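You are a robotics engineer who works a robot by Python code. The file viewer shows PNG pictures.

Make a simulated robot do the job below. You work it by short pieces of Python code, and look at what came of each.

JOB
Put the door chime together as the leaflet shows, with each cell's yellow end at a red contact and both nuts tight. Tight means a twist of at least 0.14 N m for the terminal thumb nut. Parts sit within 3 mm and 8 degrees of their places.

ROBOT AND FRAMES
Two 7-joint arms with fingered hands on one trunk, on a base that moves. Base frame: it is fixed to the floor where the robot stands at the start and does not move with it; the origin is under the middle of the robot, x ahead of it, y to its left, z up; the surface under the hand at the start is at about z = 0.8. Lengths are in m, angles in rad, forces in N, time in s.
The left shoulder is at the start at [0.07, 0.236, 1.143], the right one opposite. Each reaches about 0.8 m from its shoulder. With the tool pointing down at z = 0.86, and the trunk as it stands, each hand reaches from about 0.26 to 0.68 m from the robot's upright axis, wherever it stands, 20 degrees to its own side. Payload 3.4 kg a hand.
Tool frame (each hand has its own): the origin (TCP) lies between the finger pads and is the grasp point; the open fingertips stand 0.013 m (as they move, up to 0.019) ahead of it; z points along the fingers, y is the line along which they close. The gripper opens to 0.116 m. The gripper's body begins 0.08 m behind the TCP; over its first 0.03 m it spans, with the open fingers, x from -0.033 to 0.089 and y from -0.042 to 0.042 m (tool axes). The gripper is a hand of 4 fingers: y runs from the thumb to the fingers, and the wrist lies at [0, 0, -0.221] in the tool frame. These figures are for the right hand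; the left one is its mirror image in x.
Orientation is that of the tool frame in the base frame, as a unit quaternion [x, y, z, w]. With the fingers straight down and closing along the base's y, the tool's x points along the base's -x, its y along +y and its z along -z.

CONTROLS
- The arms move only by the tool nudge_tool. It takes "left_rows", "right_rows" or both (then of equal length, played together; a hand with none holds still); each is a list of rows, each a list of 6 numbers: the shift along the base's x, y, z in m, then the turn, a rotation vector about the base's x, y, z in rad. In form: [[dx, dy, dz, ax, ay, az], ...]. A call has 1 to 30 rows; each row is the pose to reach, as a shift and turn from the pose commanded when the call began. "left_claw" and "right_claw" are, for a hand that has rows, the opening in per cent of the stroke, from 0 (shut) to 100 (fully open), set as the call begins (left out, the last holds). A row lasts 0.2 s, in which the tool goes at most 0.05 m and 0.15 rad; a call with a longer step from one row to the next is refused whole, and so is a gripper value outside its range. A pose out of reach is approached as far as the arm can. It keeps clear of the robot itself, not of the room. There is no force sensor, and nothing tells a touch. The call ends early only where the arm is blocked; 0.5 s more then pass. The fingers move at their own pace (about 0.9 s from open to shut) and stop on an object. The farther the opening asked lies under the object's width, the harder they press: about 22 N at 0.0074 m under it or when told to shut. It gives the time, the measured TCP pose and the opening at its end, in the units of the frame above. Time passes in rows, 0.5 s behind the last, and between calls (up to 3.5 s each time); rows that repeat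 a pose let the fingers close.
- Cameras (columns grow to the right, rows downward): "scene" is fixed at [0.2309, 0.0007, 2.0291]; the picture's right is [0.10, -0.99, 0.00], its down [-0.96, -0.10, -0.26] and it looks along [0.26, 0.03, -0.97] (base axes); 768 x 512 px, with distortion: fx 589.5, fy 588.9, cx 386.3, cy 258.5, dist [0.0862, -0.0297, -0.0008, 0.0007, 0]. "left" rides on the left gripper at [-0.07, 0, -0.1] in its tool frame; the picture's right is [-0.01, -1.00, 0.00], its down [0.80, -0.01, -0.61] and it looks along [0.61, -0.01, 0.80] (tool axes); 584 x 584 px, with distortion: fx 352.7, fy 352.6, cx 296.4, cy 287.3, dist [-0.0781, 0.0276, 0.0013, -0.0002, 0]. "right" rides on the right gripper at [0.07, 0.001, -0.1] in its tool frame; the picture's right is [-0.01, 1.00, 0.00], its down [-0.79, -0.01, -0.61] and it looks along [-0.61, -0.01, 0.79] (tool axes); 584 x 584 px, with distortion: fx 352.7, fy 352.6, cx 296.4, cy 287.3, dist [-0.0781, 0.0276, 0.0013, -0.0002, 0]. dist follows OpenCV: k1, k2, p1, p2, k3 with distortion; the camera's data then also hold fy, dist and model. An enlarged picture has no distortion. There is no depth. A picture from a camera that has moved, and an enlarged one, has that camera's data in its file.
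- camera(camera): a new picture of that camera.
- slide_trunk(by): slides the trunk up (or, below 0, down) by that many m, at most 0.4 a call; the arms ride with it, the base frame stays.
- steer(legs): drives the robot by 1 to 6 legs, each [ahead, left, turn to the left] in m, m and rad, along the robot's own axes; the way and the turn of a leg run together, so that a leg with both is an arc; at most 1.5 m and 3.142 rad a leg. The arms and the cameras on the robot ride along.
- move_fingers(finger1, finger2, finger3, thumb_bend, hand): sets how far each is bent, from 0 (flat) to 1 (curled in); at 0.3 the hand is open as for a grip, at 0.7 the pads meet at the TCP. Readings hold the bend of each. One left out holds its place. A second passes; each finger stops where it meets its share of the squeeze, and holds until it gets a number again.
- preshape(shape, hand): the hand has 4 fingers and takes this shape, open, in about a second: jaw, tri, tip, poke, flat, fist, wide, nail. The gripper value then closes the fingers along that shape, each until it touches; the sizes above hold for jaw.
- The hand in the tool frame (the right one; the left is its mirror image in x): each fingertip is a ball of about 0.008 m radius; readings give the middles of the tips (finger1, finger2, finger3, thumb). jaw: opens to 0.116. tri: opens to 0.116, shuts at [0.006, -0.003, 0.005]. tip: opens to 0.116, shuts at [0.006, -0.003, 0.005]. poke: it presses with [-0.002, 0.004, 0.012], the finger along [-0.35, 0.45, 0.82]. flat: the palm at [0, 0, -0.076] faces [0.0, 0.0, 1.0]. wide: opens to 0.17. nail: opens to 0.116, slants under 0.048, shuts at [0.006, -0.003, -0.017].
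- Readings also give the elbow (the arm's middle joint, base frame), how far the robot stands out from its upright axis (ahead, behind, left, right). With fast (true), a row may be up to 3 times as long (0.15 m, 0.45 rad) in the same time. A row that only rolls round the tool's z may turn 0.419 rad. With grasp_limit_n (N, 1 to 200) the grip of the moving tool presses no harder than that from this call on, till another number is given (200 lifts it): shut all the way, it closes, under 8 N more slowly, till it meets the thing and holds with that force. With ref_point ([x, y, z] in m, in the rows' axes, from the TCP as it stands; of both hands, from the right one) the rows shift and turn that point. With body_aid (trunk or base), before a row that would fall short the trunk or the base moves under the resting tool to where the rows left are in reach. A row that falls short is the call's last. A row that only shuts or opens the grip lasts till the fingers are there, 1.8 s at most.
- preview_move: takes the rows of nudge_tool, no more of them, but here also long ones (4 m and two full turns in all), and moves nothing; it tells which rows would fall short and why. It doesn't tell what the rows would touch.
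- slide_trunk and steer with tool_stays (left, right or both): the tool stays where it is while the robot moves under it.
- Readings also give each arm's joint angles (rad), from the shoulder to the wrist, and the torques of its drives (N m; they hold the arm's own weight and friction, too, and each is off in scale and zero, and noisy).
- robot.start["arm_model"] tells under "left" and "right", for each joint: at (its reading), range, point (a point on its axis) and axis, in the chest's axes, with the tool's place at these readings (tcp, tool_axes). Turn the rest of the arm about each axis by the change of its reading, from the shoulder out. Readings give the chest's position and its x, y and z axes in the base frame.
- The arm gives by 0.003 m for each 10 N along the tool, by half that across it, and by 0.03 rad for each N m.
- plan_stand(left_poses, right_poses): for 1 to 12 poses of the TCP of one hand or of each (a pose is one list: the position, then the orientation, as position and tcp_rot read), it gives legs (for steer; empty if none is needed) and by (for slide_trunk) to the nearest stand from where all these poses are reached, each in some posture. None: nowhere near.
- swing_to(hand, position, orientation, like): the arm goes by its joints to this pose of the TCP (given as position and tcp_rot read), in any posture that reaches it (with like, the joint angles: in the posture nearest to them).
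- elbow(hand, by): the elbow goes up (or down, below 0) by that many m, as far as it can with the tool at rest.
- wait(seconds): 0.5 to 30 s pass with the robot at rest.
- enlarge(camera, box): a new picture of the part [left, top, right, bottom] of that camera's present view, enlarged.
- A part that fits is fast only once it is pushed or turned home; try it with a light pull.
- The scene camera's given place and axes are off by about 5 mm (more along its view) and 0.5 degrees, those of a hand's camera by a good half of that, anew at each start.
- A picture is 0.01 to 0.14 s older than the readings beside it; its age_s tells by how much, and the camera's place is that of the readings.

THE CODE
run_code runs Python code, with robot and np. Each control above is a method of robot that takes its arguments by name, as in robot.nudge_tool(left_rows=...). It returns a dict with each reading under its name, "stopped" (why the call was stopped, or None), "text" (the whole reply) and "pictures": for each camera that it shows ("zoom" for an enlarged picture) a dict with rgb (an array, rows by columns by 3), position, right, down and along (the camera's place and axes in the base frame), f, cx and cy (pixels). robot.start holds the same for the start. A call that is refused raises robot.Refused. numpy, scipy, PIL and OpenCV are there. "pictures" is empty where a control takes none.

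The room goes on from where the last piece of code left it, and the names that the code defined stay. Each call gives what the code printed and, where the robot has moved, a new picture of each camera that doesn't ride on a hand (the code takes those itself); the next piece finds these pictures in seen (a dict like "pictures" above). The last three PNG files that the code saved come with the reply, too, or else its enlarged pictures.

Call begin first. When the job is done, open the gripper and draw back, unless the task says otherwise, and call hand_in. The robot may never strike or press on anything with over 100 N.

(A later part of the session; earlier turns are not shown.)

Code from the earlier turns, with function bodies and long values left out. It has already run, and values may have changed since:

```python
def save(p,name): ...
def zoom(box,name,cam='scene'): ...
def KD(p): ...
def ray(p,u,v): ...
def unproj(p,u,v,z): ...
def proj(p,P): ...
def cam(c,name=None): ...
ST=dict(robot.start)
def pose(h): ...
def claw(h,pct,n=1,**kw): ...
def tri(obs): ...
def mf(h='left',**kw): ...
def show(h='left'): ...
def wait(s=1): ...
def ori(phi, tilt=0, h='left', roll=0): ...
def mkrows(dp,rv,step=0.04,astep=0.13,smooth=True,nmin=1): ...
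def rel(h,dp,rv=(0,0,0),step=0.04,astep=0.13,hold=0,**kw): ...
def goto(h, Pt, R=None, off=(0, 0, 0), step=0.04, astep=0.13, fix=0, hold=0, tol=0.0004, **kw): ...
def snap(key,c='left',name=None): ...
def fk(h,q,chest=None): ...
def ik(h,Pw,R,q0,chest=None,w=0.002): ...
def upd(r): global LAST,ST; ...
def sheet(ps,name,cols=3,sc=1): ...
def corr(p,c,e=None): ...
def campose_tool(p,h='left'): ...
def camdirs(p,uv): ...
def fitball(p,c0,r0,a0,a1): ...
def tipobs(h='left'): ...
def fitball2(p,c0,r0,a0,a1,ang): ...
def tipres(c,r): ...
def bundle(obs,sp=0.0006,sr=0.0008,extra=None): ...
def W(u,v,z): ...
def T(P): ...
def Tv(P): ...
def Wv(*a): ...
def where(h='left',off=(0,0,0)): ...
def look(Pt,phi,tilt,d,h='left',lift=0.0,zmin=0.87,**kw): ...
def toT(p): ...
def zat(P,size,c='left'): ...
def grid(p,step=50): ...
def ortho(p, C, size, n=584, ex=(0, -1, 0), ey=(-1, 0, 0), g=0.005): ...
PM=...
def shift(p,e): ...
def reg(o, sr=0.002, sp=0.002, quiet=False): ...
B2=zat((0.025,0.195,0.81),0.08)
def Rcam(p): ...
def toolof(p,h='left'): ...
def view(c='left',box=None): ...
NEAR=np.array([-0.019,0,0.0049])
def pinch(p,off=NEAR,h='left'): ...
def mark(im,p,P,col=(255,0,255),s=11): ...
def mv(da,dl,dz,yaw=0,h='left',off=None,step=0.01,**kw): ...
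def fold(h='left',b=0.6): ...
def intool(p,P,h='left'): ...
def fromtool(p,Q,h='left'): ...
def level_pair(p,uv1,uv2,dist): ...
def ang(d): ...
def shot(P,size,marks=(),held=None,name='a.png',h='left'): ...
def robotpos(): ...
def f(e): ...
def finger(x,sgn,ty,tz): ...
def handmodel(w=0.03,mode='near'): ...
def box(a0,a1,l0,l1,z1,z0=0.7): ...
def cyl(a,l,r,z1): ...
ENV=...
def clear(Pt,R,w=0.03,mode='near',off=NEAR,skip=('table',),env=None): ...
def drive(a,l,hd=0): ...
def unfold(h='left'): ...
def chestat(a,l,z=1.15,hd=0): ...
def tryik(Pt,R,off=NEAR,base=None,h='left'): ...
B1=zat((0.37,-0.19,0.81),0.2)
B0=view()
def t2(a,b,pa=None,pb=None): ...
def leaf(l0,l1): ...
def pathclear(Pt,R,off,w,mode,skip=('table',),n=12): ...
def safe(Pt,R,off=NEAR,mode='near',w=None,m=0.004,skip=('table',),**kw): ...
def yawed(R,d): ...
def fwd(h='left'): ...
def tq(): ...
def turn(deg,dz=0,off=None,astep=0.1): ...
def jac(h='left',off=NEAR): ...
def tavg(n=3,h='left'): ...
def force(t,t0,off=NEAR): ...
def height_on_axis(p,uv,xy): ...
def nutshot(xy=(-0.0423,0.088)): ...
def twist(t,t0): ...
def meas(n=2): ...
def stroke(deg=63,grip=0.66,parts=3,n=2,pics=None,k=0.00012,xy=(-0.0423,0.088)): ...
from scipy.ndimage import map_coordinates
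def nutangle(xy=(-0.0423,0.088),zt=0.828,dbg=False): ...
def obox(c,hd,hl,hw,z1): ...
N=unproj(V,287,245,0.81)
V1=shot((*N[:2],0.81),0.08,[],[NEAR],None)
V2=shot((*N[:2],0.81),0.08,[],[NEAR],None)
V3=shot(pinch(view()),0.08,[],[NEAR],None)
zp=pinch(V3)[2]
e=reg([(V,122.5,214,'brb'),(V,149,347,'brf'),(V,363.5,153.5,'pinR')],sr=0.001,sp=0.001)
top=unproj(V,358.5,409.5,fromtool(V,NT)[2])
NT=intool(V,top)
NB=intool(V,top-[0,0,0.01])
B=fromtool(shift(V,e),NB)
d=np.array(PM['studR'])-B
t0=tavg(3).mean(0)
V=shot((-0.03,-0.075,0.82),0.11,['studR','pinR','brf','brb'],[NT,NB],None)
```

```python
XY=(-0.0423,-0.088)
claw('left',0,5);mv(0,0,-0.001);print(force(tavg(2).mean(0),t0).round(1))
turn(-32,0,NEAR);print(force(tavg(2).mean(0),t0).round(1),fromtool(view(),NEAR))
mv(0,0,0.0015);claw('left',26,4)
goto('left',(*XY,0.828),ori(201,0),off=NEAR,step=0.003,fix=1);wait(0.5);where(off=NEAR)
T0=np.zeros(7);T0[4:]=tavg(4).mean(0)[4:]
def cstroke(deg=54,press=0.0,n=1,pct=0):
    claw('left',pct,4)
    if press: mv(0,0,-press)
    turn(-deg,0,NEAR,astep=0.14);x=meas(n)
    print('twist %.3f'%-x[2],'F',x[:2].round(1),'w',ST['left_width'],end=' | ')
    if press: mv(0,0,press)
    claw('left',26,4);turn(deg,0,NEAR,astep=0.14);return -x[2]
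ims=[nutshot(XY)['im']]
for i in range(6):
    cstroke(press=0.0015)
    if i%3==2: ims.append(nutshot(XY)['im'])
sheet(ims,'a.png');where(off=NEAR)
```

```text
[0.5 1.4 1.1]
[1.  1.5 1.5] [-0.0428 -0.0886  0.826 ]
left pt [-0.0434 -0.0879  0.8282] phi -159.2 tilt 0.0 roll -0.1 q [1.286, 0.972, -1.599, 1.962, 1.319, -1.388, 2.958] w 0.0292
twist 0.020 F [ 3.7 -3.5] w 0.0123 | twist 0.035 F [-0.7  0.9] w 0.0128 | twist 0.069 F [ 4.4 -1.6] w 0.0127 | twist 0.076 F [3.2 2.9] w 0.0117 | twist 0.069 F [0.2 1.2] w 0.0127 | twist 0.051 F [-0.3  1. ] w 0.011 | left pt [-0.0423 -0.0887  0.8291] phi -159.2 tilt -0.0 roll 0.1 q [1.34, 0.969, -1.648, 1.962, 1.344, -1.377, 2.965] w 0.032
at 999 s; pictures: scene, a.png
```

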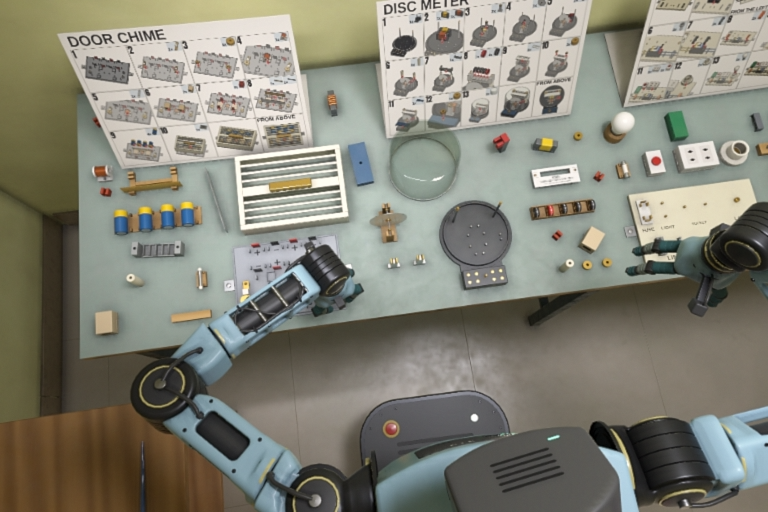

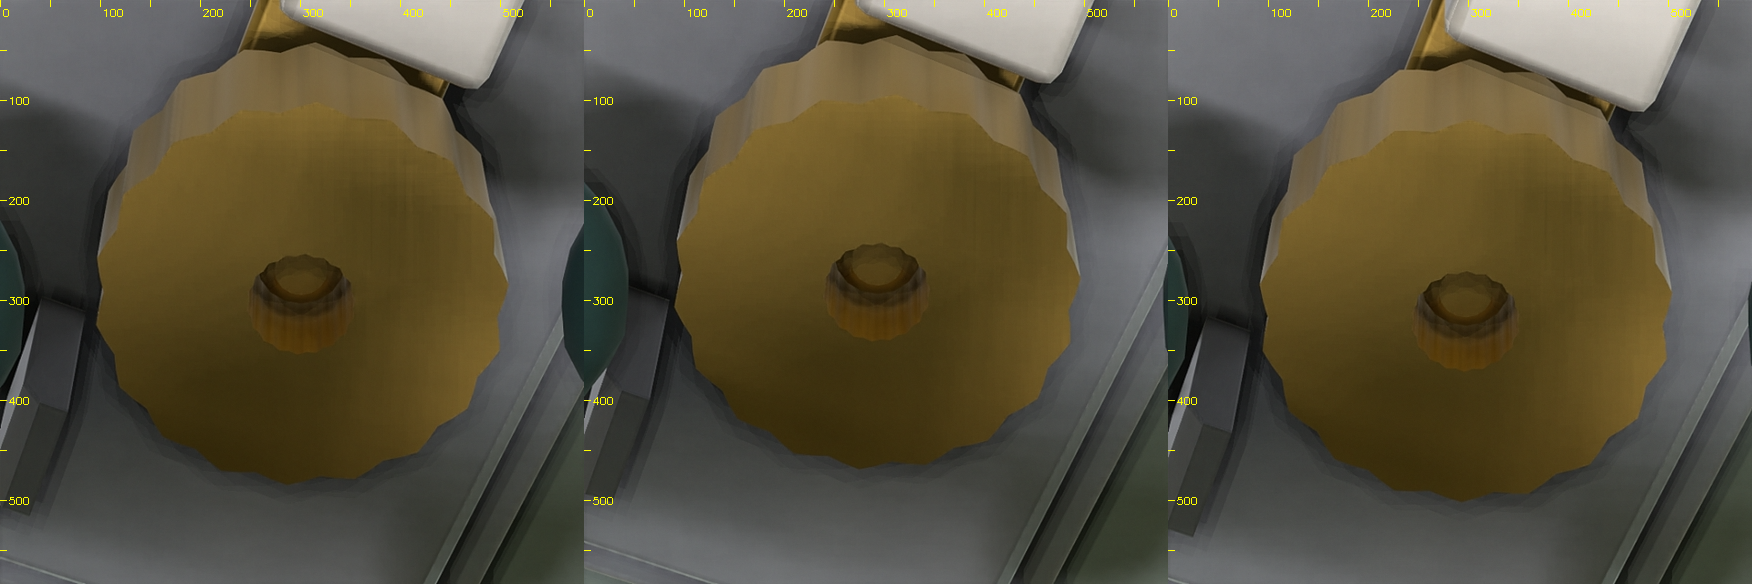

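```python
ims=[];mv(0,0,-0.001)
for i in range(14):
    tw=cstroke(n=2)
    if i%5==4: ims.append(nutshot(XY)['im'])
    if tw>0.13: break
ims.append(nutshot(XY)['im'])
sheet(ims,'a.png');where(off=NEAR)
```

```text
twist 0.080 F [3.7 2.2] w 0.0113 | twist 0.026 F [ 4.8 -2.3] w 0.0132 | twist 0.027 F [1.7 1.4] w 0.0111 | twist 0.038 F [ 4.  -2.9] w 0.0139 | twist 0.034 F [0.8 1.1] w 0.0109 | twist 0.038 F [ 3.3 -1.7] w 0.012 | twist 0.037 F [ 2.2 -0.9] w 0.0124 | twist 0.037 F [ 1.8 -3.4] w 0.012 | twist 0.016 F [0.8 1.3] w 0.012 | twist 0.039 F [ 5.4 -1.3] w 0.0113 | twist 0.035 F [1.  1.7] w 0.0111 | twist 0.046 F [4.2 0. ] w 0.0096 | twist 0.047 F [ 6.  -0.2] w 0.0113 | twist 0.044 F [3.9 1. ] w 0.0123 | left pt [-0.0414 -0.0895  0.8247] phi -159.0 tilt -0.1 roll -0.0 q [1.286, 0.962, -1.613, 1.948, 1.314, -1.375, 2.962] w 0.0302
at 1114 s; pictures: scene, a.png
```

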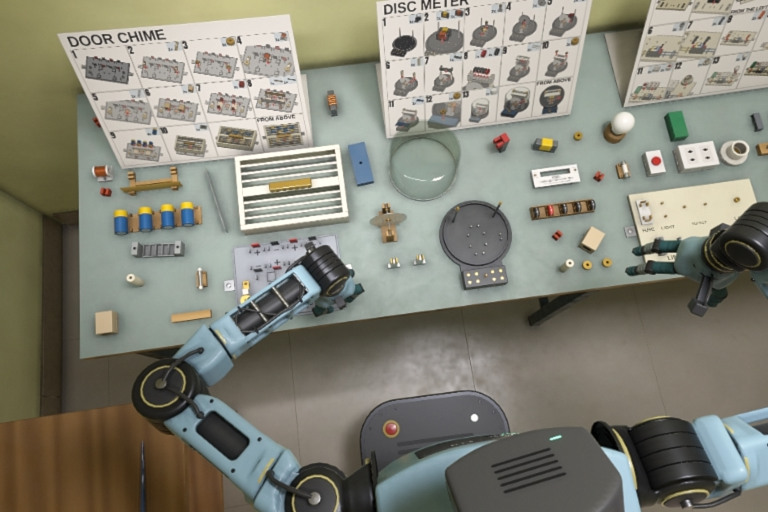

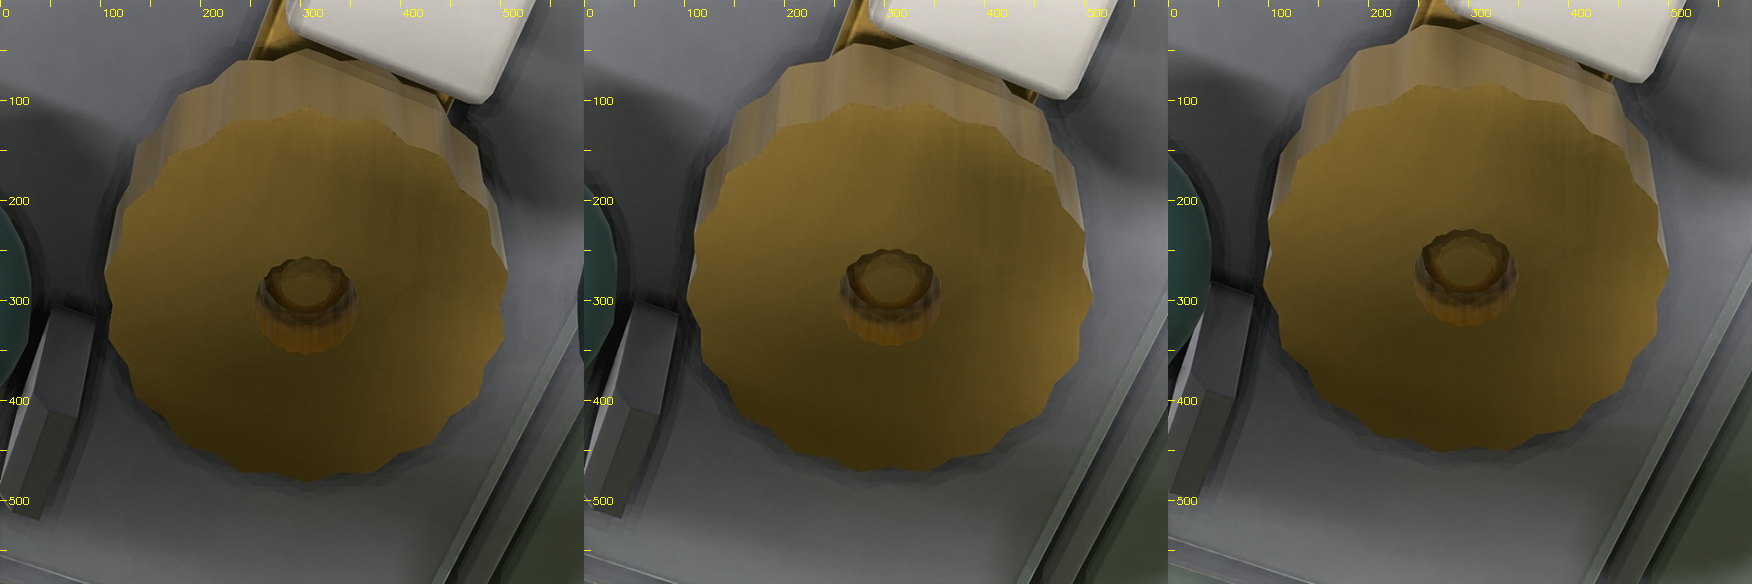

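```python
p=pinch(view());print(p);mv(*(np.array([*XY,0.826])-p)*0.7)
ims=[]
for i in range(14):
    tw=cstroke(n=2)
    if i%5==4: ims.append(nutshot(XY)['im'])
    if tw>0.11: break
ims.append(nutshot(XY)['im'])
sheet(ims,'a.png');where(off=NEAR)
```

```text
[-0.0412 -0.0886  0.8249]
twist -0.007 F [-0.3 -0.8] w 0.0119 | twist 0.041 F [0.8 1.3] w 0.013 | twist 0.051 F [4.  1.3] w 0.0113 | twist -0.007 F [-0.4  0.2] w 0.0112 | twist 0.033 F [ 1.2 -3.5] w 0.0106 | twist 0.093 F [ 7.5 -0.7] w 0.0097 | twist 0.077 F [-3.8  0.5] w 0.0106 | twist 0.224 F [1.5 0.7] w 0.0107 | left pt [-0.0413 -0.0887  0.8285] phi -159.0 tilt 0.0 roll -0.1 q [1.262, 0.965, -1.587, 1.95, 1.302, -1.384, 2.96] w 0.0312
at 1179 s; pictures: scene, a.png
```

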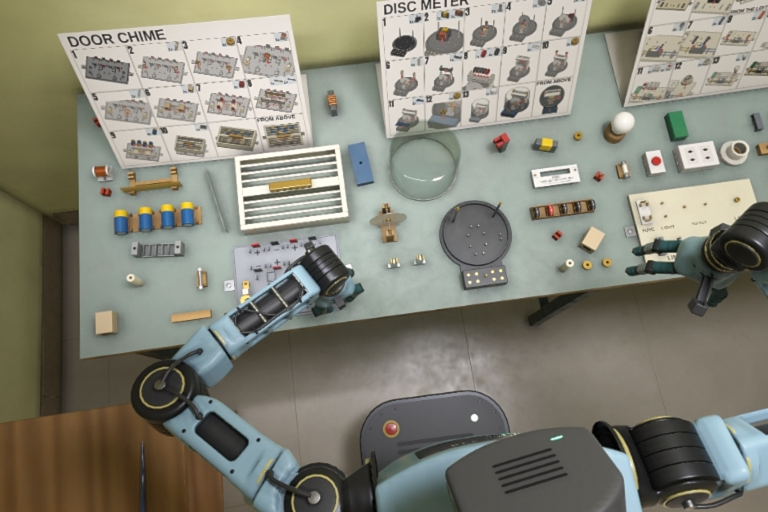

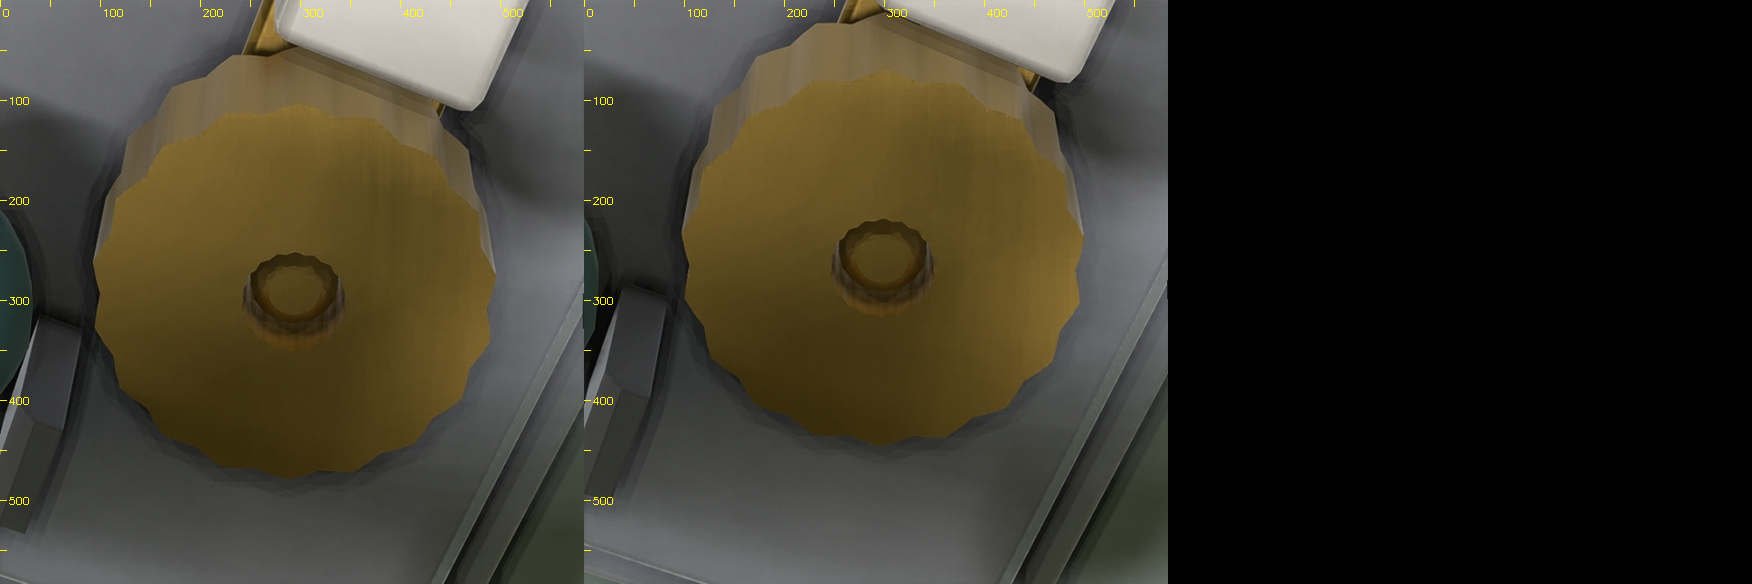

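```python
def nutangle(xy=(-0.0423,0.088),zt=0.828,dbg=False,N=18):
    V=zat((*xy,zt),0.036);rgb=V['rgb'].astype(float)
    sat=(rgb[...,0]-rgb[...,2])/(rgb.sum(2)/3+8)
    f0=ang(fwd());c0=np.array(xy,float)
    for it in range(3):
        A=np.radians(f0+np.linspace(-88,88,177));rr=np.linspace(0.008,0.0145,131)
        P=np.stack([c0[0]+rr[None]*np.cos(A)[:,None],c0[1]+rr[None]*np.sin(A)[:,None],np.full((len(A),len(rr)),zt)],-1)
        uv=proj(V,P.reshape(-1,3));s=map_coordinates(sat,[uv[:,1],uv[:,0]],order=1).reshape(len(A),-1)
        thr=0.5*np.median(s[:,:10]);r=np.array([rr[np.argmax(x<thr)] for x in s])
        ok=(abs(np.degrees(A)-f0)<55)&(r>0.009)
        M=np.c_[np.ones(len(A)),np.cos(A),np.sin(A),np.cos(N*A),np.sin(N*A)]
        for j in range(3):
            co=np.linalg.lstsq(M[ok],r[ok],rcond=None)[0];res=r-M@co;ok&=abs(res)<max(3*np.std(res[ok]),1e-4)
        if it<2: c0=c0+co[1:3]
    if dbg: print('amp',np.hypot(*co[3:]).round(5),'res',np.std(res[ok]).round(5))
    return round(float(np.degrees(np.arctan2(co[4],co[3]))/N%(360/N)),1)
p=pinch(view());mv(*(np.array([*XY,0.8255])-p)*0.8);print(pinch(view()),nutangle(XY,dbg=True))
T0=np.zeros(7);T0[4:]=tavg(4).mean(0)[4:]
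claw('left',0,6);wait(0.5);tot=0
for i in range(9):
    turn(-5,0,NEAR);tot+=5;x2=meas(4);print(tot,x2.round(3),nutangle(XY))
    if -x2[2]>0.2: break
claw('left',26,4);print(nutangle(XY,dbg=True))
mv(0,0,0.08,step=0.02)
```

```text
amp 0.00021 res 3e-05
[-0.043  -0.0881  0.825 ] 1.1
5 [-0.931  2.695  0.008] 0.9
10 [-0.735  1.909 -0.036] 1.0
15 [-0.716  1.313 -0.096] 0.7
20 [ 0.222  1.079 -0.128] 0.0
25 [-0.533  0.67  -0.19 ] 19.0
30 [ 6.804  0.26  -0.051] 18.4
35 [ 8.867  0.795 -0.124] 6.2
40 [ 8.761 -0.571 -0.149] 18.7
45 [ 8.987 -0.18  -0.219] 18.2
amp 0.00022 res 3e-05
17.8
at 1209 s; pictures: scene, 1529_zoom.png, 1535_zoom.png, 1538_zoom.png
```

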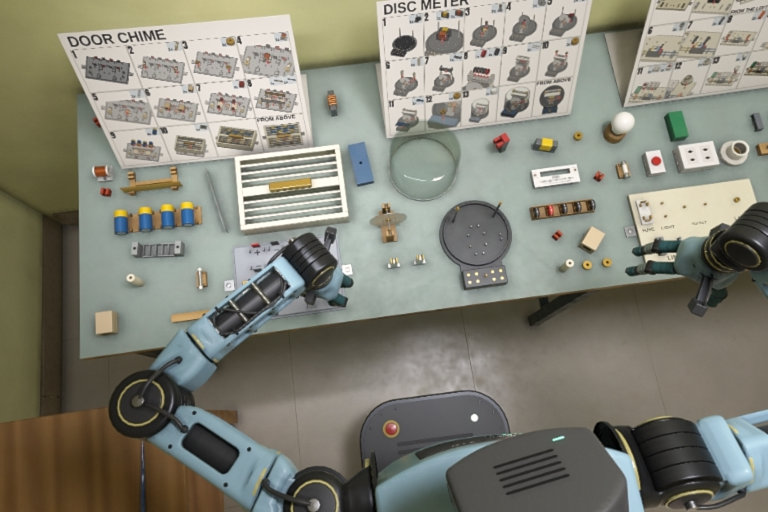

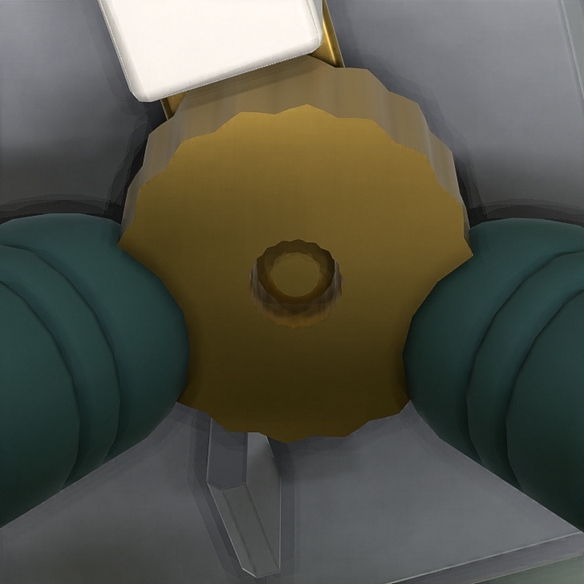

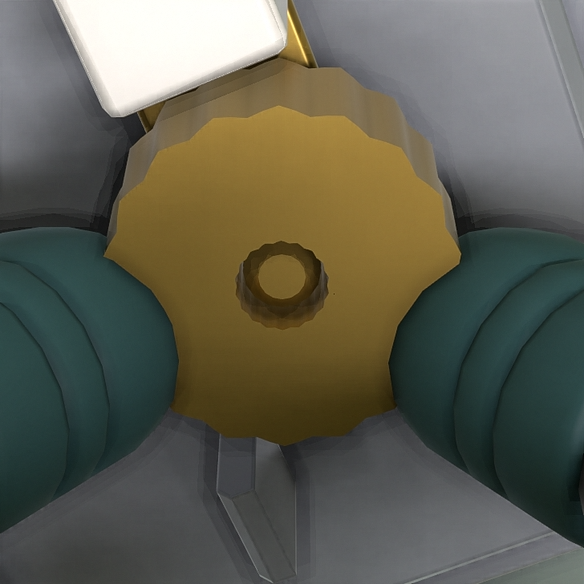

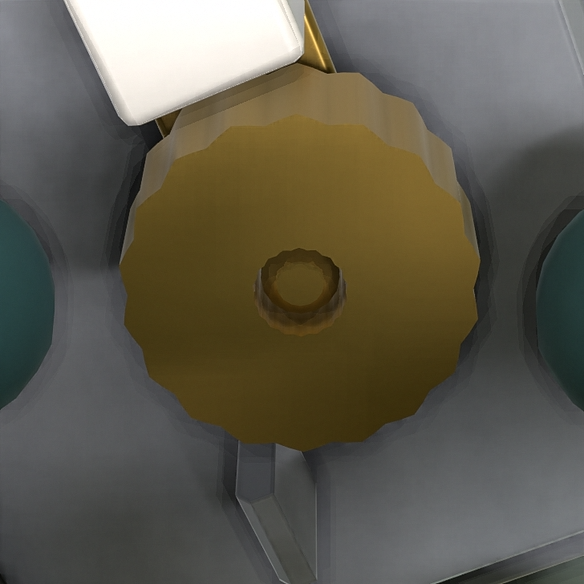

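```python
goto('left',(-0.06,-0.02,1.0),ori(80,0),off=NEAR)
goto('left',(-0.08,0.0,1.0),ori(0,0),off=NEAR)
upd(robot.preshape(shape='jaw',hand='left'))
drive(-0.45,-0.03);drive(-0.28,-0.02);where();where('right')
print(safe((0.17,0.39,0.96),ori(0,8),(0,0,0),'all'));wait(0.5)
A0=view();A1=zat((0.27,0.38,0.81),0.11);A2=zat((0.41,0.385,0.81),0.14)
sheet([grid(A0),grid(A1),grid(A2)],'a.png')
```

```text
robot at [-0.4884 -0.2969] heading -0.5 chest z 1.1797 [0.472, 0.263, 0.555, 0.575]
robot at [-0.4505 -0.036 ] heading -0.2 chest z 1.1799 [0.472, 0.263, 0.556, 0.574]
robot at [-0.4505 -0.036 ] heading -0.2 chest z 1.1799 [0.472, 0.263, 0.556, 0.574]
robot at [-0.2773 -0.0152] heading 0.0 chest z 1.1796 [0.471, 0.263, 0.555, 0.575]
left pt [0.142  0.2852 1.0044] phi 0.3 tilt 0.0 roll -0.2 q [1.45, 1.253, -1.286, 2.009, 1.606, -1.742, -0.813] w 0.1156
right pt [ 0.06   -0.3848  1.0687] phi -30.3 tilt 0.3 roll -0.3 q [2.693, 1.614, -2.288, 2.194, 1.777, -1.922, -0.41] w 0.1157
[(0.1048, 'cells'), (0.1188, 'rack')]
at 1222 s; pictures: scene, a.png
```

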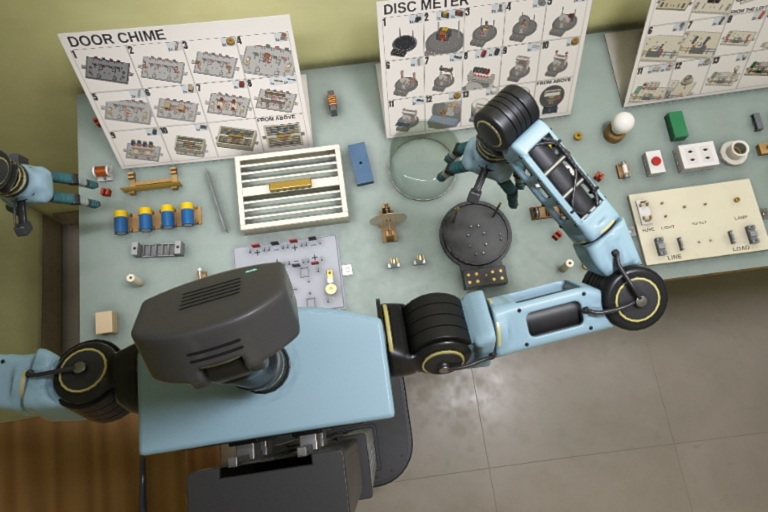

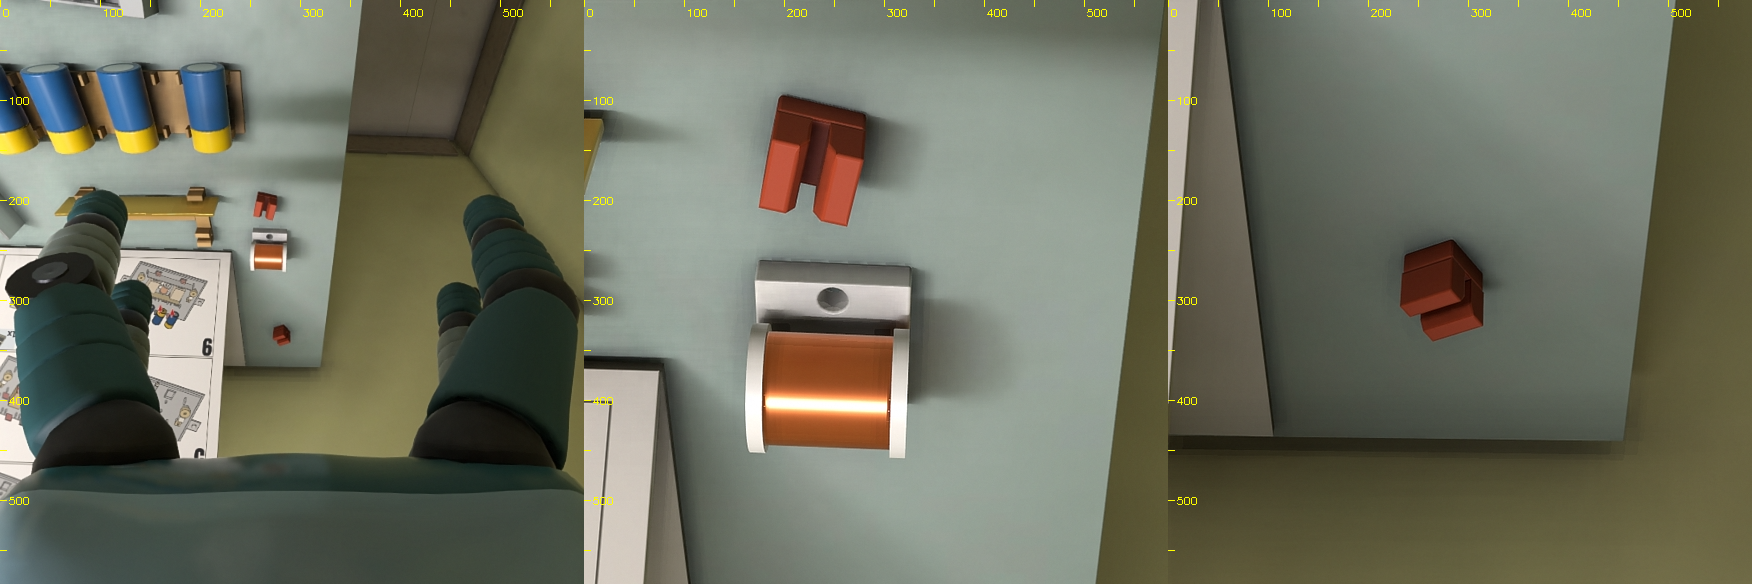

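```python
print('left wall',unproj(A0,455,135,0.0),'table corner',unproj(A2,1623-1168,440,0.8),'leaf',unproj(A1,663-584,370,0.805))
ENV['lwall']=lambda P:0.85-P[:,1]
ENV['coil']=box(0.267,0.307,0.364,0.395,0.842)
claw('left',65,4)
print(safe((0.22,0.45,0.95),ori(-45,10),(0,0,0),'all'))
print(safe((0.275,0.46,0.885),ori(-90,15),(0,0,0),'all'));wait(0.5);where();print(T(ST['left_elbow']))
B0=view();B1=zat((0.27,0.38,0.815),0.10)
print(safe((0.38,0.47,0.885),ori(-75,10),(0,0,0),'all'));wait(0.5);where()
B2=zat((0.415,0.385,0.81),0.08)
sheet([grid(B0),grid(B1),grid(B2)],'a.png')
```

```text
left wall [0.4868 0.8741 0.    ] table corner [0.4924 0.4303 0.8   ] leaf [0.2939 0.336  0.805 ]
[(0.1022, 'cells'), (0.1159, 'rack')]
NOTE: left hand out of reach, approached as far as the arm can row 5 (row 5: joint 7 at its end (1 is at the shoulder); short by 0.004 m and 0.035 rad)
Traceback (most recent call last):
  File "code93", line 6, in <module>
    print(safe((0.275,0.46,0.885),ori(-90,15),(0,0,0),'all'));wait(0.5);where();print(T(ST['left_elbow']))
          ~~~~^^^^^^^^^^^^^^^^^^^^^^^^^^^^^^^^^^^^^^^^^^^^^^
  File "code49", line 8, in safe
    r=goto('left',Pt,R,off=off,**kw);assert not r.get('short') and not r.get('stopped');return cl
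                                            ^^^^^^^^^^^^^^^^^^^^^^^^^^^^^^^^^^^^^^^^^^^
AssertionError
at 1227 s; pictures: scene
```

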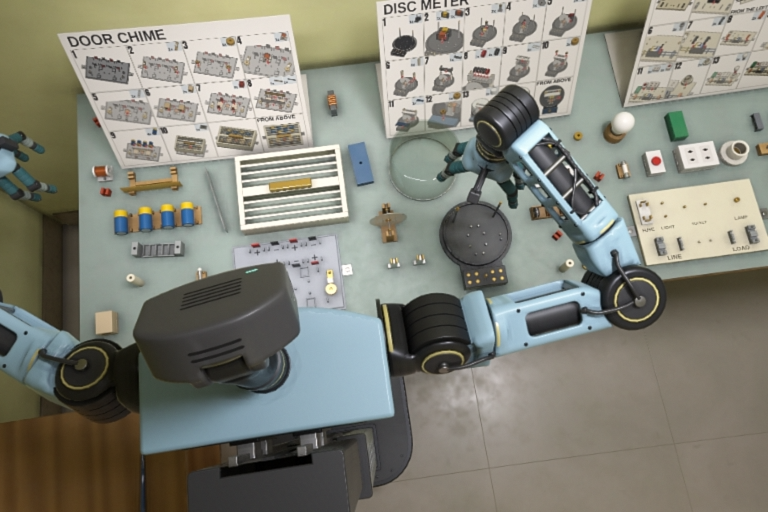

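```python
where();print(T(ST['left_elbow']))
goto('left',(0.27,0.455,0.885),ori(-76,12));wait(0.5);where()
B0=view();B1=zat((0.27,0.38,0.815),0.10)
sheet([grid(B0),grid(B1)],'a.png',2)
```

```text
left pt [0.2554 0.4556 0.9079] phi -75.2 tilt 13.4 roll 0.4 q [1.257, 1.066, -1.227, 0.979, 1.641, -1.515, -3.002] w 0.0757
[-0.0534  0.4423  1.1369]
NOTE: left hand out of reach, approached as far as the arm can row 1 (row 1: joint 7 at its end (1 is at the shoulder); short by 0.02 m and 0.017 rad)
left pt [0.2594 0.4552 0.9015] phi -75.2 tilt 12.7 roll 0.3 q [1.251, 1.051, -1.23, 0.965, 1.63, -1.501, -3.004] w 0.0757
at 1228 s; pictures: scene, a.png
```

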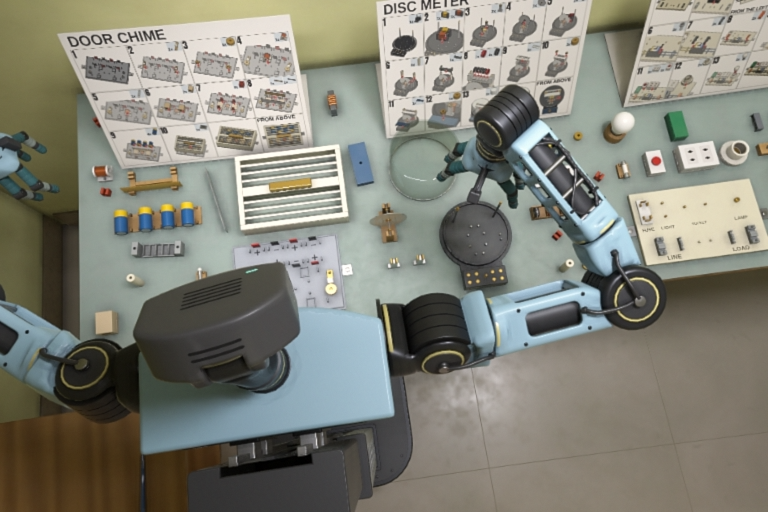

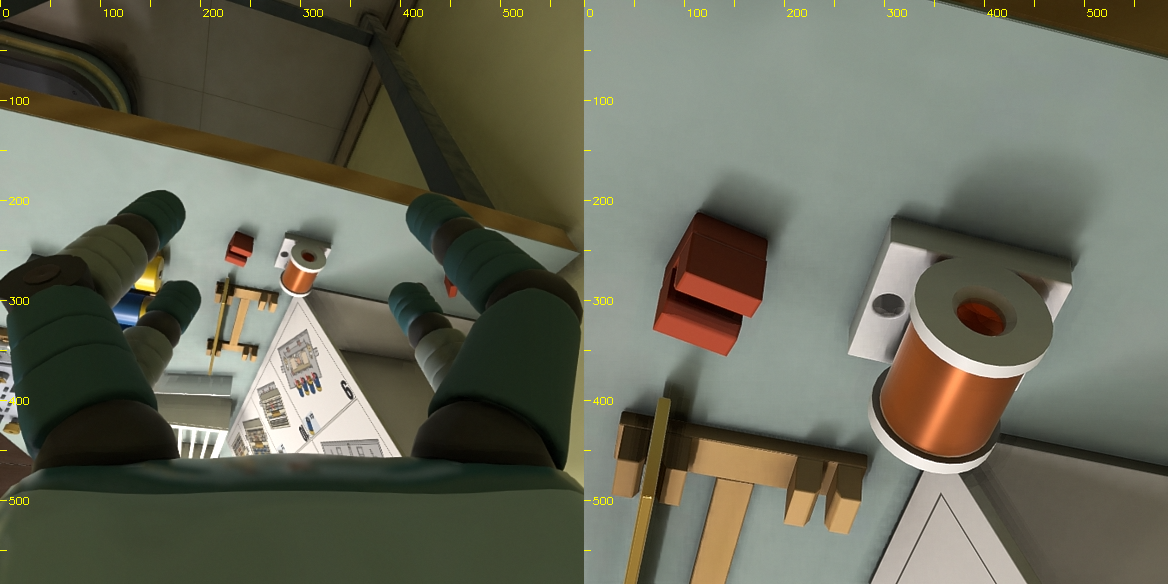

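```python
for k,(a,b) in {'base foot FL':((909,267),(893,216)),'base top FL':((911,289),(890,233)),'base top FR':((756,282),(849,354)),'hole':((833,300),(888,305)),
'red foot FL':((866,114),(697,213)),'red top FL':((863,158),(676,286)),'red top BL':((847,225),(762,302)),'red top FR':((775,141),(653,329)),'red top BR':((759,206),(728,355)),'leaf corner':((663,370),(970,432))}.items(): print(k,*t2(a,b))
def onplane(p,uv,axis,val):
    o,w=ray(p,uv[0]%584,uv[1]);return o+w*(val-o[axis])/w[axis]
print('base rear',unproj(B1,1072-584,258,0.8),unproj(B1,1072-584,285,0.806))
lf=t2((911,289),(890,233))[0][1]
for uv in[(984,311),(915,297),(1053,325),(952,303),(1018,320)]: print(uv,onplane(B1,uv,1,lf))
for uv in[(908,400),(746,398),(893,400),(764,400)]: print(uv,unproj(A1,uv[0]-584,uv[1],0.832))
print('hole dia',np.linalg.norm(unproj(A1,817-584,300,0.806)-unproj(A1,849-584,300,0.806)))
print('slot',[unproj(A1,u-584,v,0.817) for u,v in[(799,144),(834,153)]])
for uv in[(1401,305),(1414,317),(1464,302),(1421,326),(1433,340),(1483,325)]: print('red2 top',unproj(A2,uv[0]-1168,uv[1],0.817))
for uv in[(1405,255),(1453,240),(1482,274)]: print('red2 foot',unproj(A2,uv[0]-1168,uv[1],0.80))
```

```text
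base foot FL [0.2709 0.3858 0.8007] [0.0004, 0.0004]
base top FL [0.2707 0.3867 0.807 ] [0.0003, 0.0003]
base top FR [0.2699 0.3566 0.8079] [0.0005, 0.0005]
hole [0.2738 0.3713 0.8079] [0.0005, 0.0005]
red foot FL [0.2372 0.378  0.8016] [0.0006, 0.0006]
red top FL [0.2354 0.378  0.8199] [0.0012, 0.0012]
red top BL [0.2506 0.375  0.817 ] [0.0007, 0.0007]
red top FR [0.2334 0.3632 0.8172] [0.0006, 0.0006]
red top BR [0.2472 0.3594 0.8164] [0.0007, 0.0007]
leaf corner [0.3    0.334  0.8004] [0.0018, 0.0018]
base rear [0.3054 0.3842 0.8   ] [0.3054 0.3831 0.806 ]
(984, 311) [0.2873 0.3867 0.8211]
(915, 297) [0.2752 0.3867 0.8212]
(1053, 325) [0.2997 0.3867 0.821 ]
(952, 303) [0.2817 0.3867 0.8208]
(1018, 320) [0.2934 0.3867 0.8216]
(908, 400) [0.2777 0.3865 0.832 ]
(746, 398) [0.2779 0.3566 0.832 ]
(893, 400) [0.2778 0.3837 0.832 ]
(764, 400) [0.2783 0.3599 0.832 ]
hole dia 0.0062362184310910335
slot [array([0.2334, 0.3676, 0.817 ]), array([0.2351, 0.3735, 0.817 ])]
red2 top [0.4072 0.3707 0.817 ]
red2 top [0.412  0.3737 0.817 ]
red2 top [0.4057 0.3858 0.817 ]
red2 top [0.4156 0.3753 0.817 ]
red2 top [0.4213 0.3782 0.817 ]
red2 top [0.4149 0.3904 0.817 ]
red2 foot [0.4096 0.3708 0.8   ]
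red2 foot [0.4035 0.3827 0.8   ]
red2 foot [0.4168 0.3899 0.8   ]
at 1228 s; pictures: none, as the robot has not moved
```

```python
ENV.update(leafC=leaf(-0.089,0.338),coil=box(0.269,0.306,0.356,0.387,0.834),red1=cyl(0.242,0.369,0.011,0.818),red2=cyl(0.412,0.381,0.011,0.818))
print('brass',onplane(B1,(665,398),2,0.806),unproj(A0,217,197,0.81),unproj(A0,215,213,0.83),unproj(A0,55,215,0.83))
rel('left',(0,0,0.05),(0,0,0.3));where()
print(safe((0.2,0.40,0.97),ori(0,5),(0,0,0),'all'))
upd(robot.preshape(shape='tip',hand='left'));claw('left',35,4);show()
print(safe((0.2,0.40,0.96),ori(90,10),NEAR,'all'))
print(safe((0.22,0.39,0.94),ori(178.5,10),NEAR,'all'))
for tilt in(5,10,15): print(tilt,clear((0.2875,0.371,0.8295),ori(178.5,tilt),0.04,'all')[:4])
print(safe((0.2875,0.373,0.89),ori(178.5,10),NEAR,'all',step=0.02))
print(safe((0.2875,0.372,0.852),ori(178.5,10),NEAR,'all',step=0.01));wait(0.5);where(off=NEAR)
V=shot((0.28,0.37,0.825),0.11,[(0.2875,0.371,0.832)],[NEAR])
```

```text
brass [0.2384 0.3316 0.806 ] [0.2336 0.3315 0.81  ] [0.2352 0.3331 0.83  ] [0.2376 0.2083 0.83  ]
left pt [0.257  0.4585 0.9505] phi -58.0 tilt 13.2 roll 0.1 q [1.3, 1.145, -1.187, 1.119, 1.611, -1.532, -2.63] w 0.0757
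[(0.1113, 'cells'), (0.1216, 'rack')]
tip 0.0405 [0.56, 0.56, 0.56, 0.56] [[-0.0186, 0.0284, 0.0052], [0.0189, 0.0275, 0.0039], [0.0188, -0.0279, 0.0045], [-0.0184, -0.0279, 0.0044]]
[(0.1155, 'cells'), (0.124, 'rack')]
[(0.0942, 'cells'), (0.0987, 'rack')]
5 [(-0.0092, 'rack'), (0.004, 'coil'), (0.0095, 'leafC'), (0.0131, 'red1')]
10 [(-0.0092, 'rack'), (0.004, 'coil'), (0.0095, 'leafC'), (0.0156, 'red1')]
15 [(-0.0092, 'rack'), (0.004, 'coil'), (0.0095, 'leafC'), (0.0184, 'red1')]
[(0.0235, 'leafC'), (0.0473, 'rack')]
[(0.0093, 'rack'), (0.0139, 'coil')]
left pt [0.2894 0.373  0.8504] phi 178.5 tilt 9.8 roll -0.1 q [1.203, 0.728, -1.176, 0.888, 1.288, -1.676, 1.66] w 0.0405
held [[0.289  0.3729 0.8501]]
at 1244 s; pictures: scene, a.png
```

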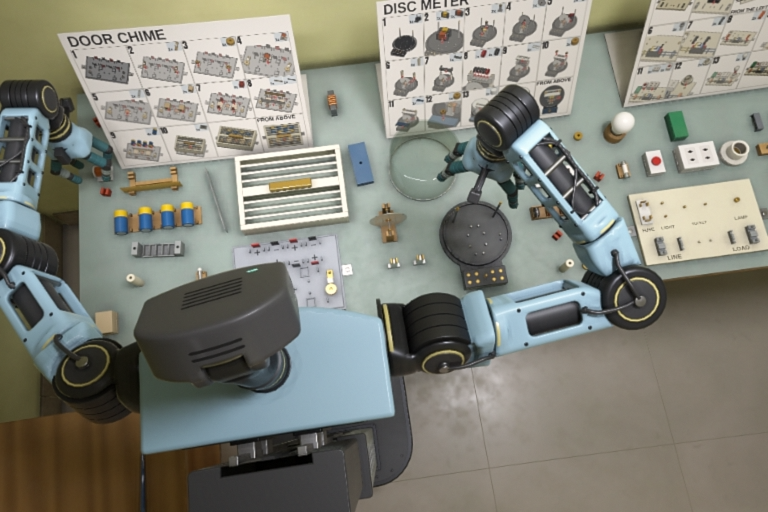

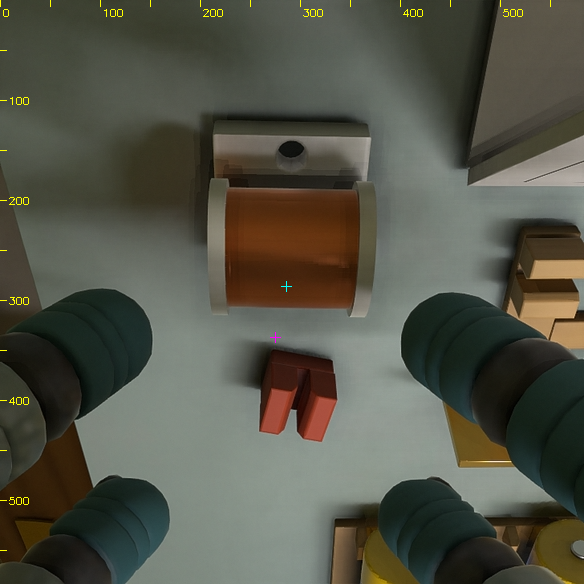

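```python
print(unproj(V,291,150,0.8068),unproj(V,214,134,0.8068),unproj(V,370,136,0.8068),unproj(V,292,247,0.821))
print('rack',unproj(V,521,230,0.803),unproj(V,510,293,0.82),'brass',unproj(V,458,465,0.828))
ENV['rack']=box(0.22,0.29,0.2,0.326,0.822);ENV['brass']=box(0.232,0.241,0.205,0.336,0.83)
Cc=unproj(V,292,247,0.821)
print(clear((*Cc[:2],0.8285),pose('left')[1],0.0405,'all')[:4])
d=np.r_[Cc[:2],0.8285]-pinch(V);print(d);mv(d[0],d[1],0);mv(0,0,d[2],step=0.005);wait(0.5)
V1=shot((0.285,0.37,0.82),0.09,[],[NEAR],None)
claw('left',19,5);wait(0.5);show()
V2=shot((0.285,0.37,0.82),0.09,[],[NEAR],None)
sheet([V1['im'],V2['im']],'a.png',2)
```

```text
[0.3015 0.3698 0.8068] [0.3046 0.3843 0.8068] [0.3039 0.3548 0.8068] [0.2892 0.3697 0.821 ]
rack [0.2828 0.3206 0.803 ] [0.2781 0.3256 0.82  ] brass [0.2371 0.3305 0.828 ]
[(0.003, 'coil'), (0.0055, 'brass'), (0.0072, 'leafC'), (0.0095, 'rack')]
[ 0.0001 -0.0032 -0.0216]
held [[0.2892 0.3694 0.828 ]]
tip 0.0248 [0.61, 0.69, 0.7, 0.61] [[-0.0189, 0.0216, 0.0036], [0.0194, 0.0116, 0.0029], [0.0181, -0.0092, 0.0013], [-0.0176, -0.0196, 0.0035]]
held [[0.2892 0.3694 0.8279]]
at 1250 s; pictures: scene, a.png
```

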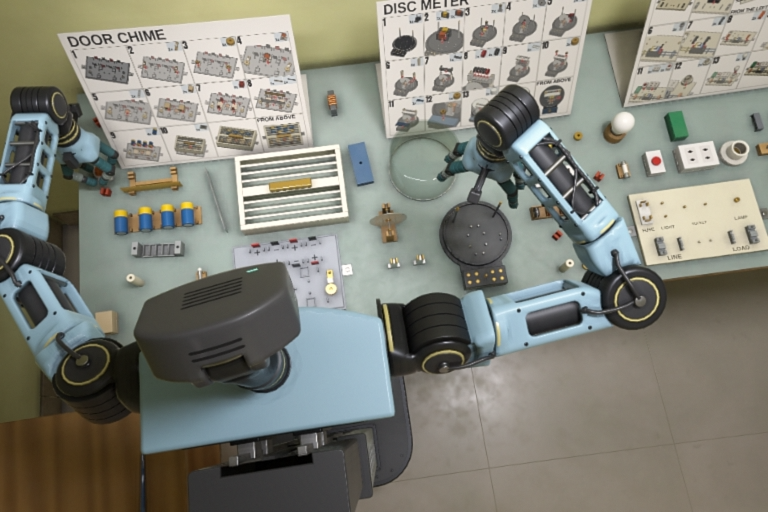

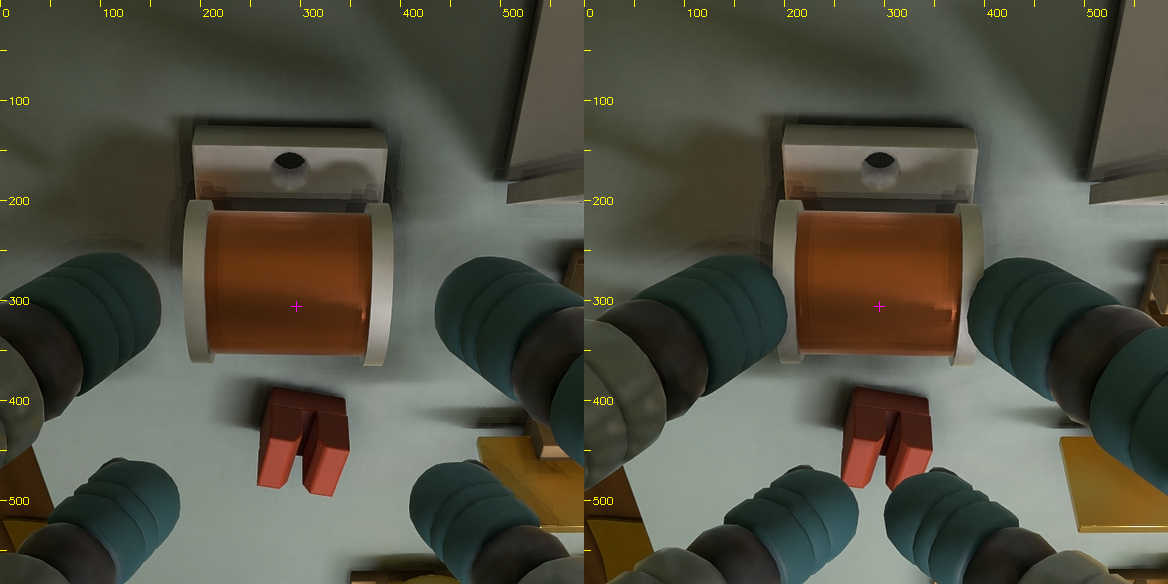

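```python
c1,c2=level_pair(V2,(199,146),(394,148),0.030);zb=c1[2];hn=unproj(V2,296,171,zb);print(c1,c2,hn)
ax=(c2-c1)/np.linalg.norm(c2-c1);nrm=np.array([ax[1],-ax[0],0]);nrm*=np.sign(nrm@fwd());print(nrm,(hn-(c1+c2)/2)@nrm)
HC=np.array([intool(V2,x) for x in (hn,hn+0.026*nrm,c1,c2)]);print(HC)
mv(0,0.002,0.03,step=0.005);V3=shot(pinch(view()),0.09,[],HC,None)
Rg=pose('left')[1];del ENV['coil']
print(safe((0.285,0.38,0.90),Rg,NEAR,'all',step=0.015))
print(safe((0.2,0.36,0.96),Rg,NEAR,'all',step=0.02))
print(safe((0.17,0.25,0.96),yawed(Rg,-88),NEAR,'all',step=0.02))
drive(-0.45,-0.04);drive(-0.49,-0.17);where(off=NEAR)
V=shot(pinch(view()),0.09,[],HC,None);show()
sheet([V3['im'],V['im']],'a.png',2)
```

```text
[0.3039 0.384  0.8068] [0.3033 0.354  0.8068] [0.2998 0.3691 0.8068]
[-0.9997  0.0225  0.    ] 0.0038474429051929236
[[-0.033  -0.      0.0239]
 [-0.0074 -0.0002  0.0284]
 [-0.0368  0.0149  0.0233]
 [-0.0369 -0.0151  0.0232]]
held [[0.2996 0.3711 0.8379]
 [0.2736 0.3717 0.8379]
 [0.3038 0.386  0.8379]
 [0.3031 0.356  0.8379]]
[(0.0144, 'leafC'), (0.0325, 'brass')]
[(0.0342, 'leafC'), (0.0704, 'brass')]
[(0.1123, 'cells'), (0.1258, 'greypart')]
robot at [-0.2773 -0.0152] heading 0.0 chest z 1.1751 [0.507, 0.263, 0.528, 0.575]
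robot at [-0.4522 -0.0426] heading 0.2 chest z 1.177 [0.505, 0.263, 0.529, 0.575]
robot at [-0.4522 -0.0426] heading 0.2 chest z 1.177 [0.505, 0.263, 0.529, 0.575]
robot at [-0.4842 -0.1653] heading -0.1 chest z 1.1767 [0.506, 0.263, 0.527, 0.577]
left pt [-0.0389  0.1016  0.9634] phi 90.3 tilt 9.8 roll -0.3 q [1.276, 1.031, -1.18, 1.93, 1.363, -1.878, 0.84] w 0.0248
held [[-0.0397  0.0913  0.9423]
 [-0.04    0.1173  0.9423]
 [-0.0248  0.0876  0.9422]
 [-0.0548  0.0873  0.9424]]
tip 0.0248 [0.61, 0.69, 0.7, 0.61] [[-0.0189, 0.0216, 0.0036], [0.0194, 0.0116, 0.0029], [0.0181, -0.0092, 0.0013], [-0.0176, -0.0196, 0.0035]]
at 1261 s; pictures: scene, a.png
```

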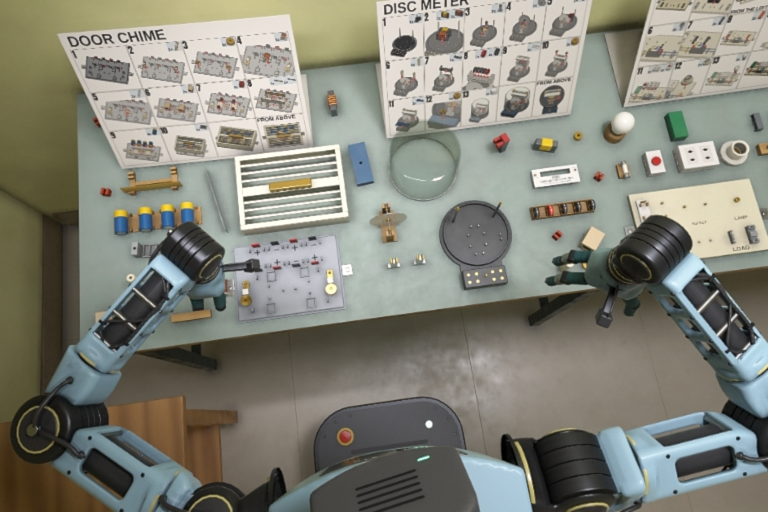

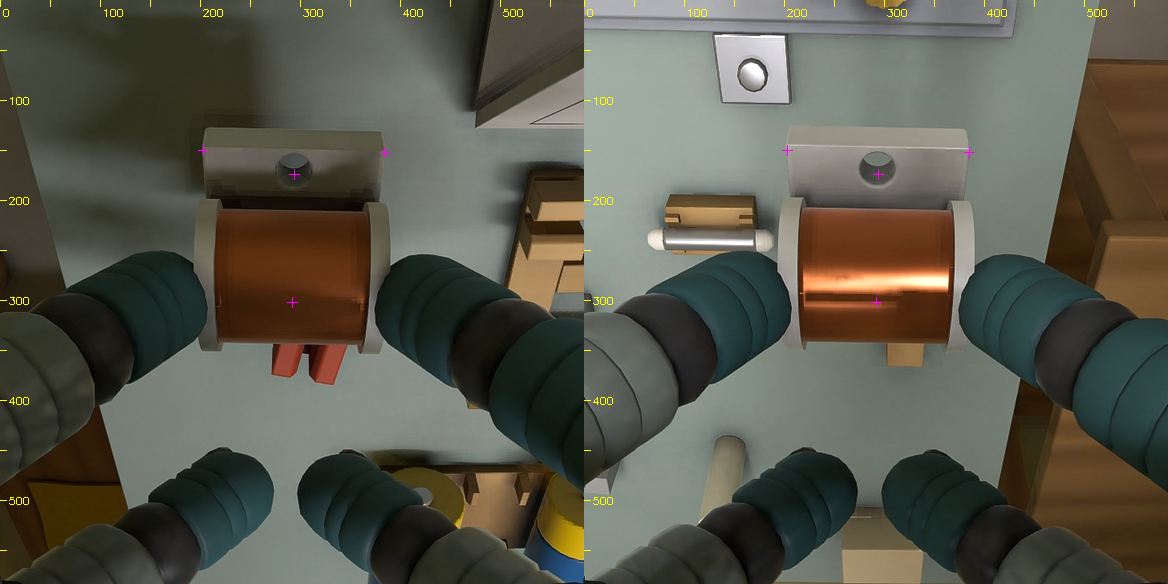

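```python
c1,c2=level_pair(V,(203,144.5),(385,147),0.030);zb=c1[2];hn=unproj(V,293.5,168.5,zb);print(c1,c2,hn,fromtool(V,HC[0]))
ax=(c2-c1)/np.linalg.norm(c2-c1);nrm=np.array([ax[1],-ax[0],0]);nrm*=np.sign(nrm@fwd())
HC=np.array([intool(V,x) for x in (hn,hn+0.026*nrm,c1,c2)])
Rg=yawed(pose('left')[1],90-ang(nrm));print(ang(nrm))
goto('left',(-0.0283,-0.013,0.88),Rg,off=HC[0],step=0.02)
goto('left',(-0.0283,-0.013,0.8245),Rg,off=HC[0],step=0.01,fix=1);wait(0.5)
V=shot((-0.0283,-0.01,0.815),0.12,['cr','cl','brf','brb','blf','blb'],HC);where(off=NEAR)
```

```text
[-0.0247  0.0867  0.942 ] [-0.0547  0.0866  0.942 ] [-0.0397  0.0905  0.942 ] [-0.0397  0.0913  0.9423]
90.29025980027322
held [[-0.0279 -0.011   0.8247]
 [-0.0278  0.015   0.8246]
 [-0.013  -0.015   0.8247]
 [-0.043  -0.0149  0.8247]]
left pt [-0.0284 -0.0004  0.8464] phi 90.0 tilt 9.9 roll -0.4 q [1.14, 0.705, -1.354, 1.768, 1.154, -1.712, 1.021] w 0.0248
at 1266 s; pictures: scene, a.png
```

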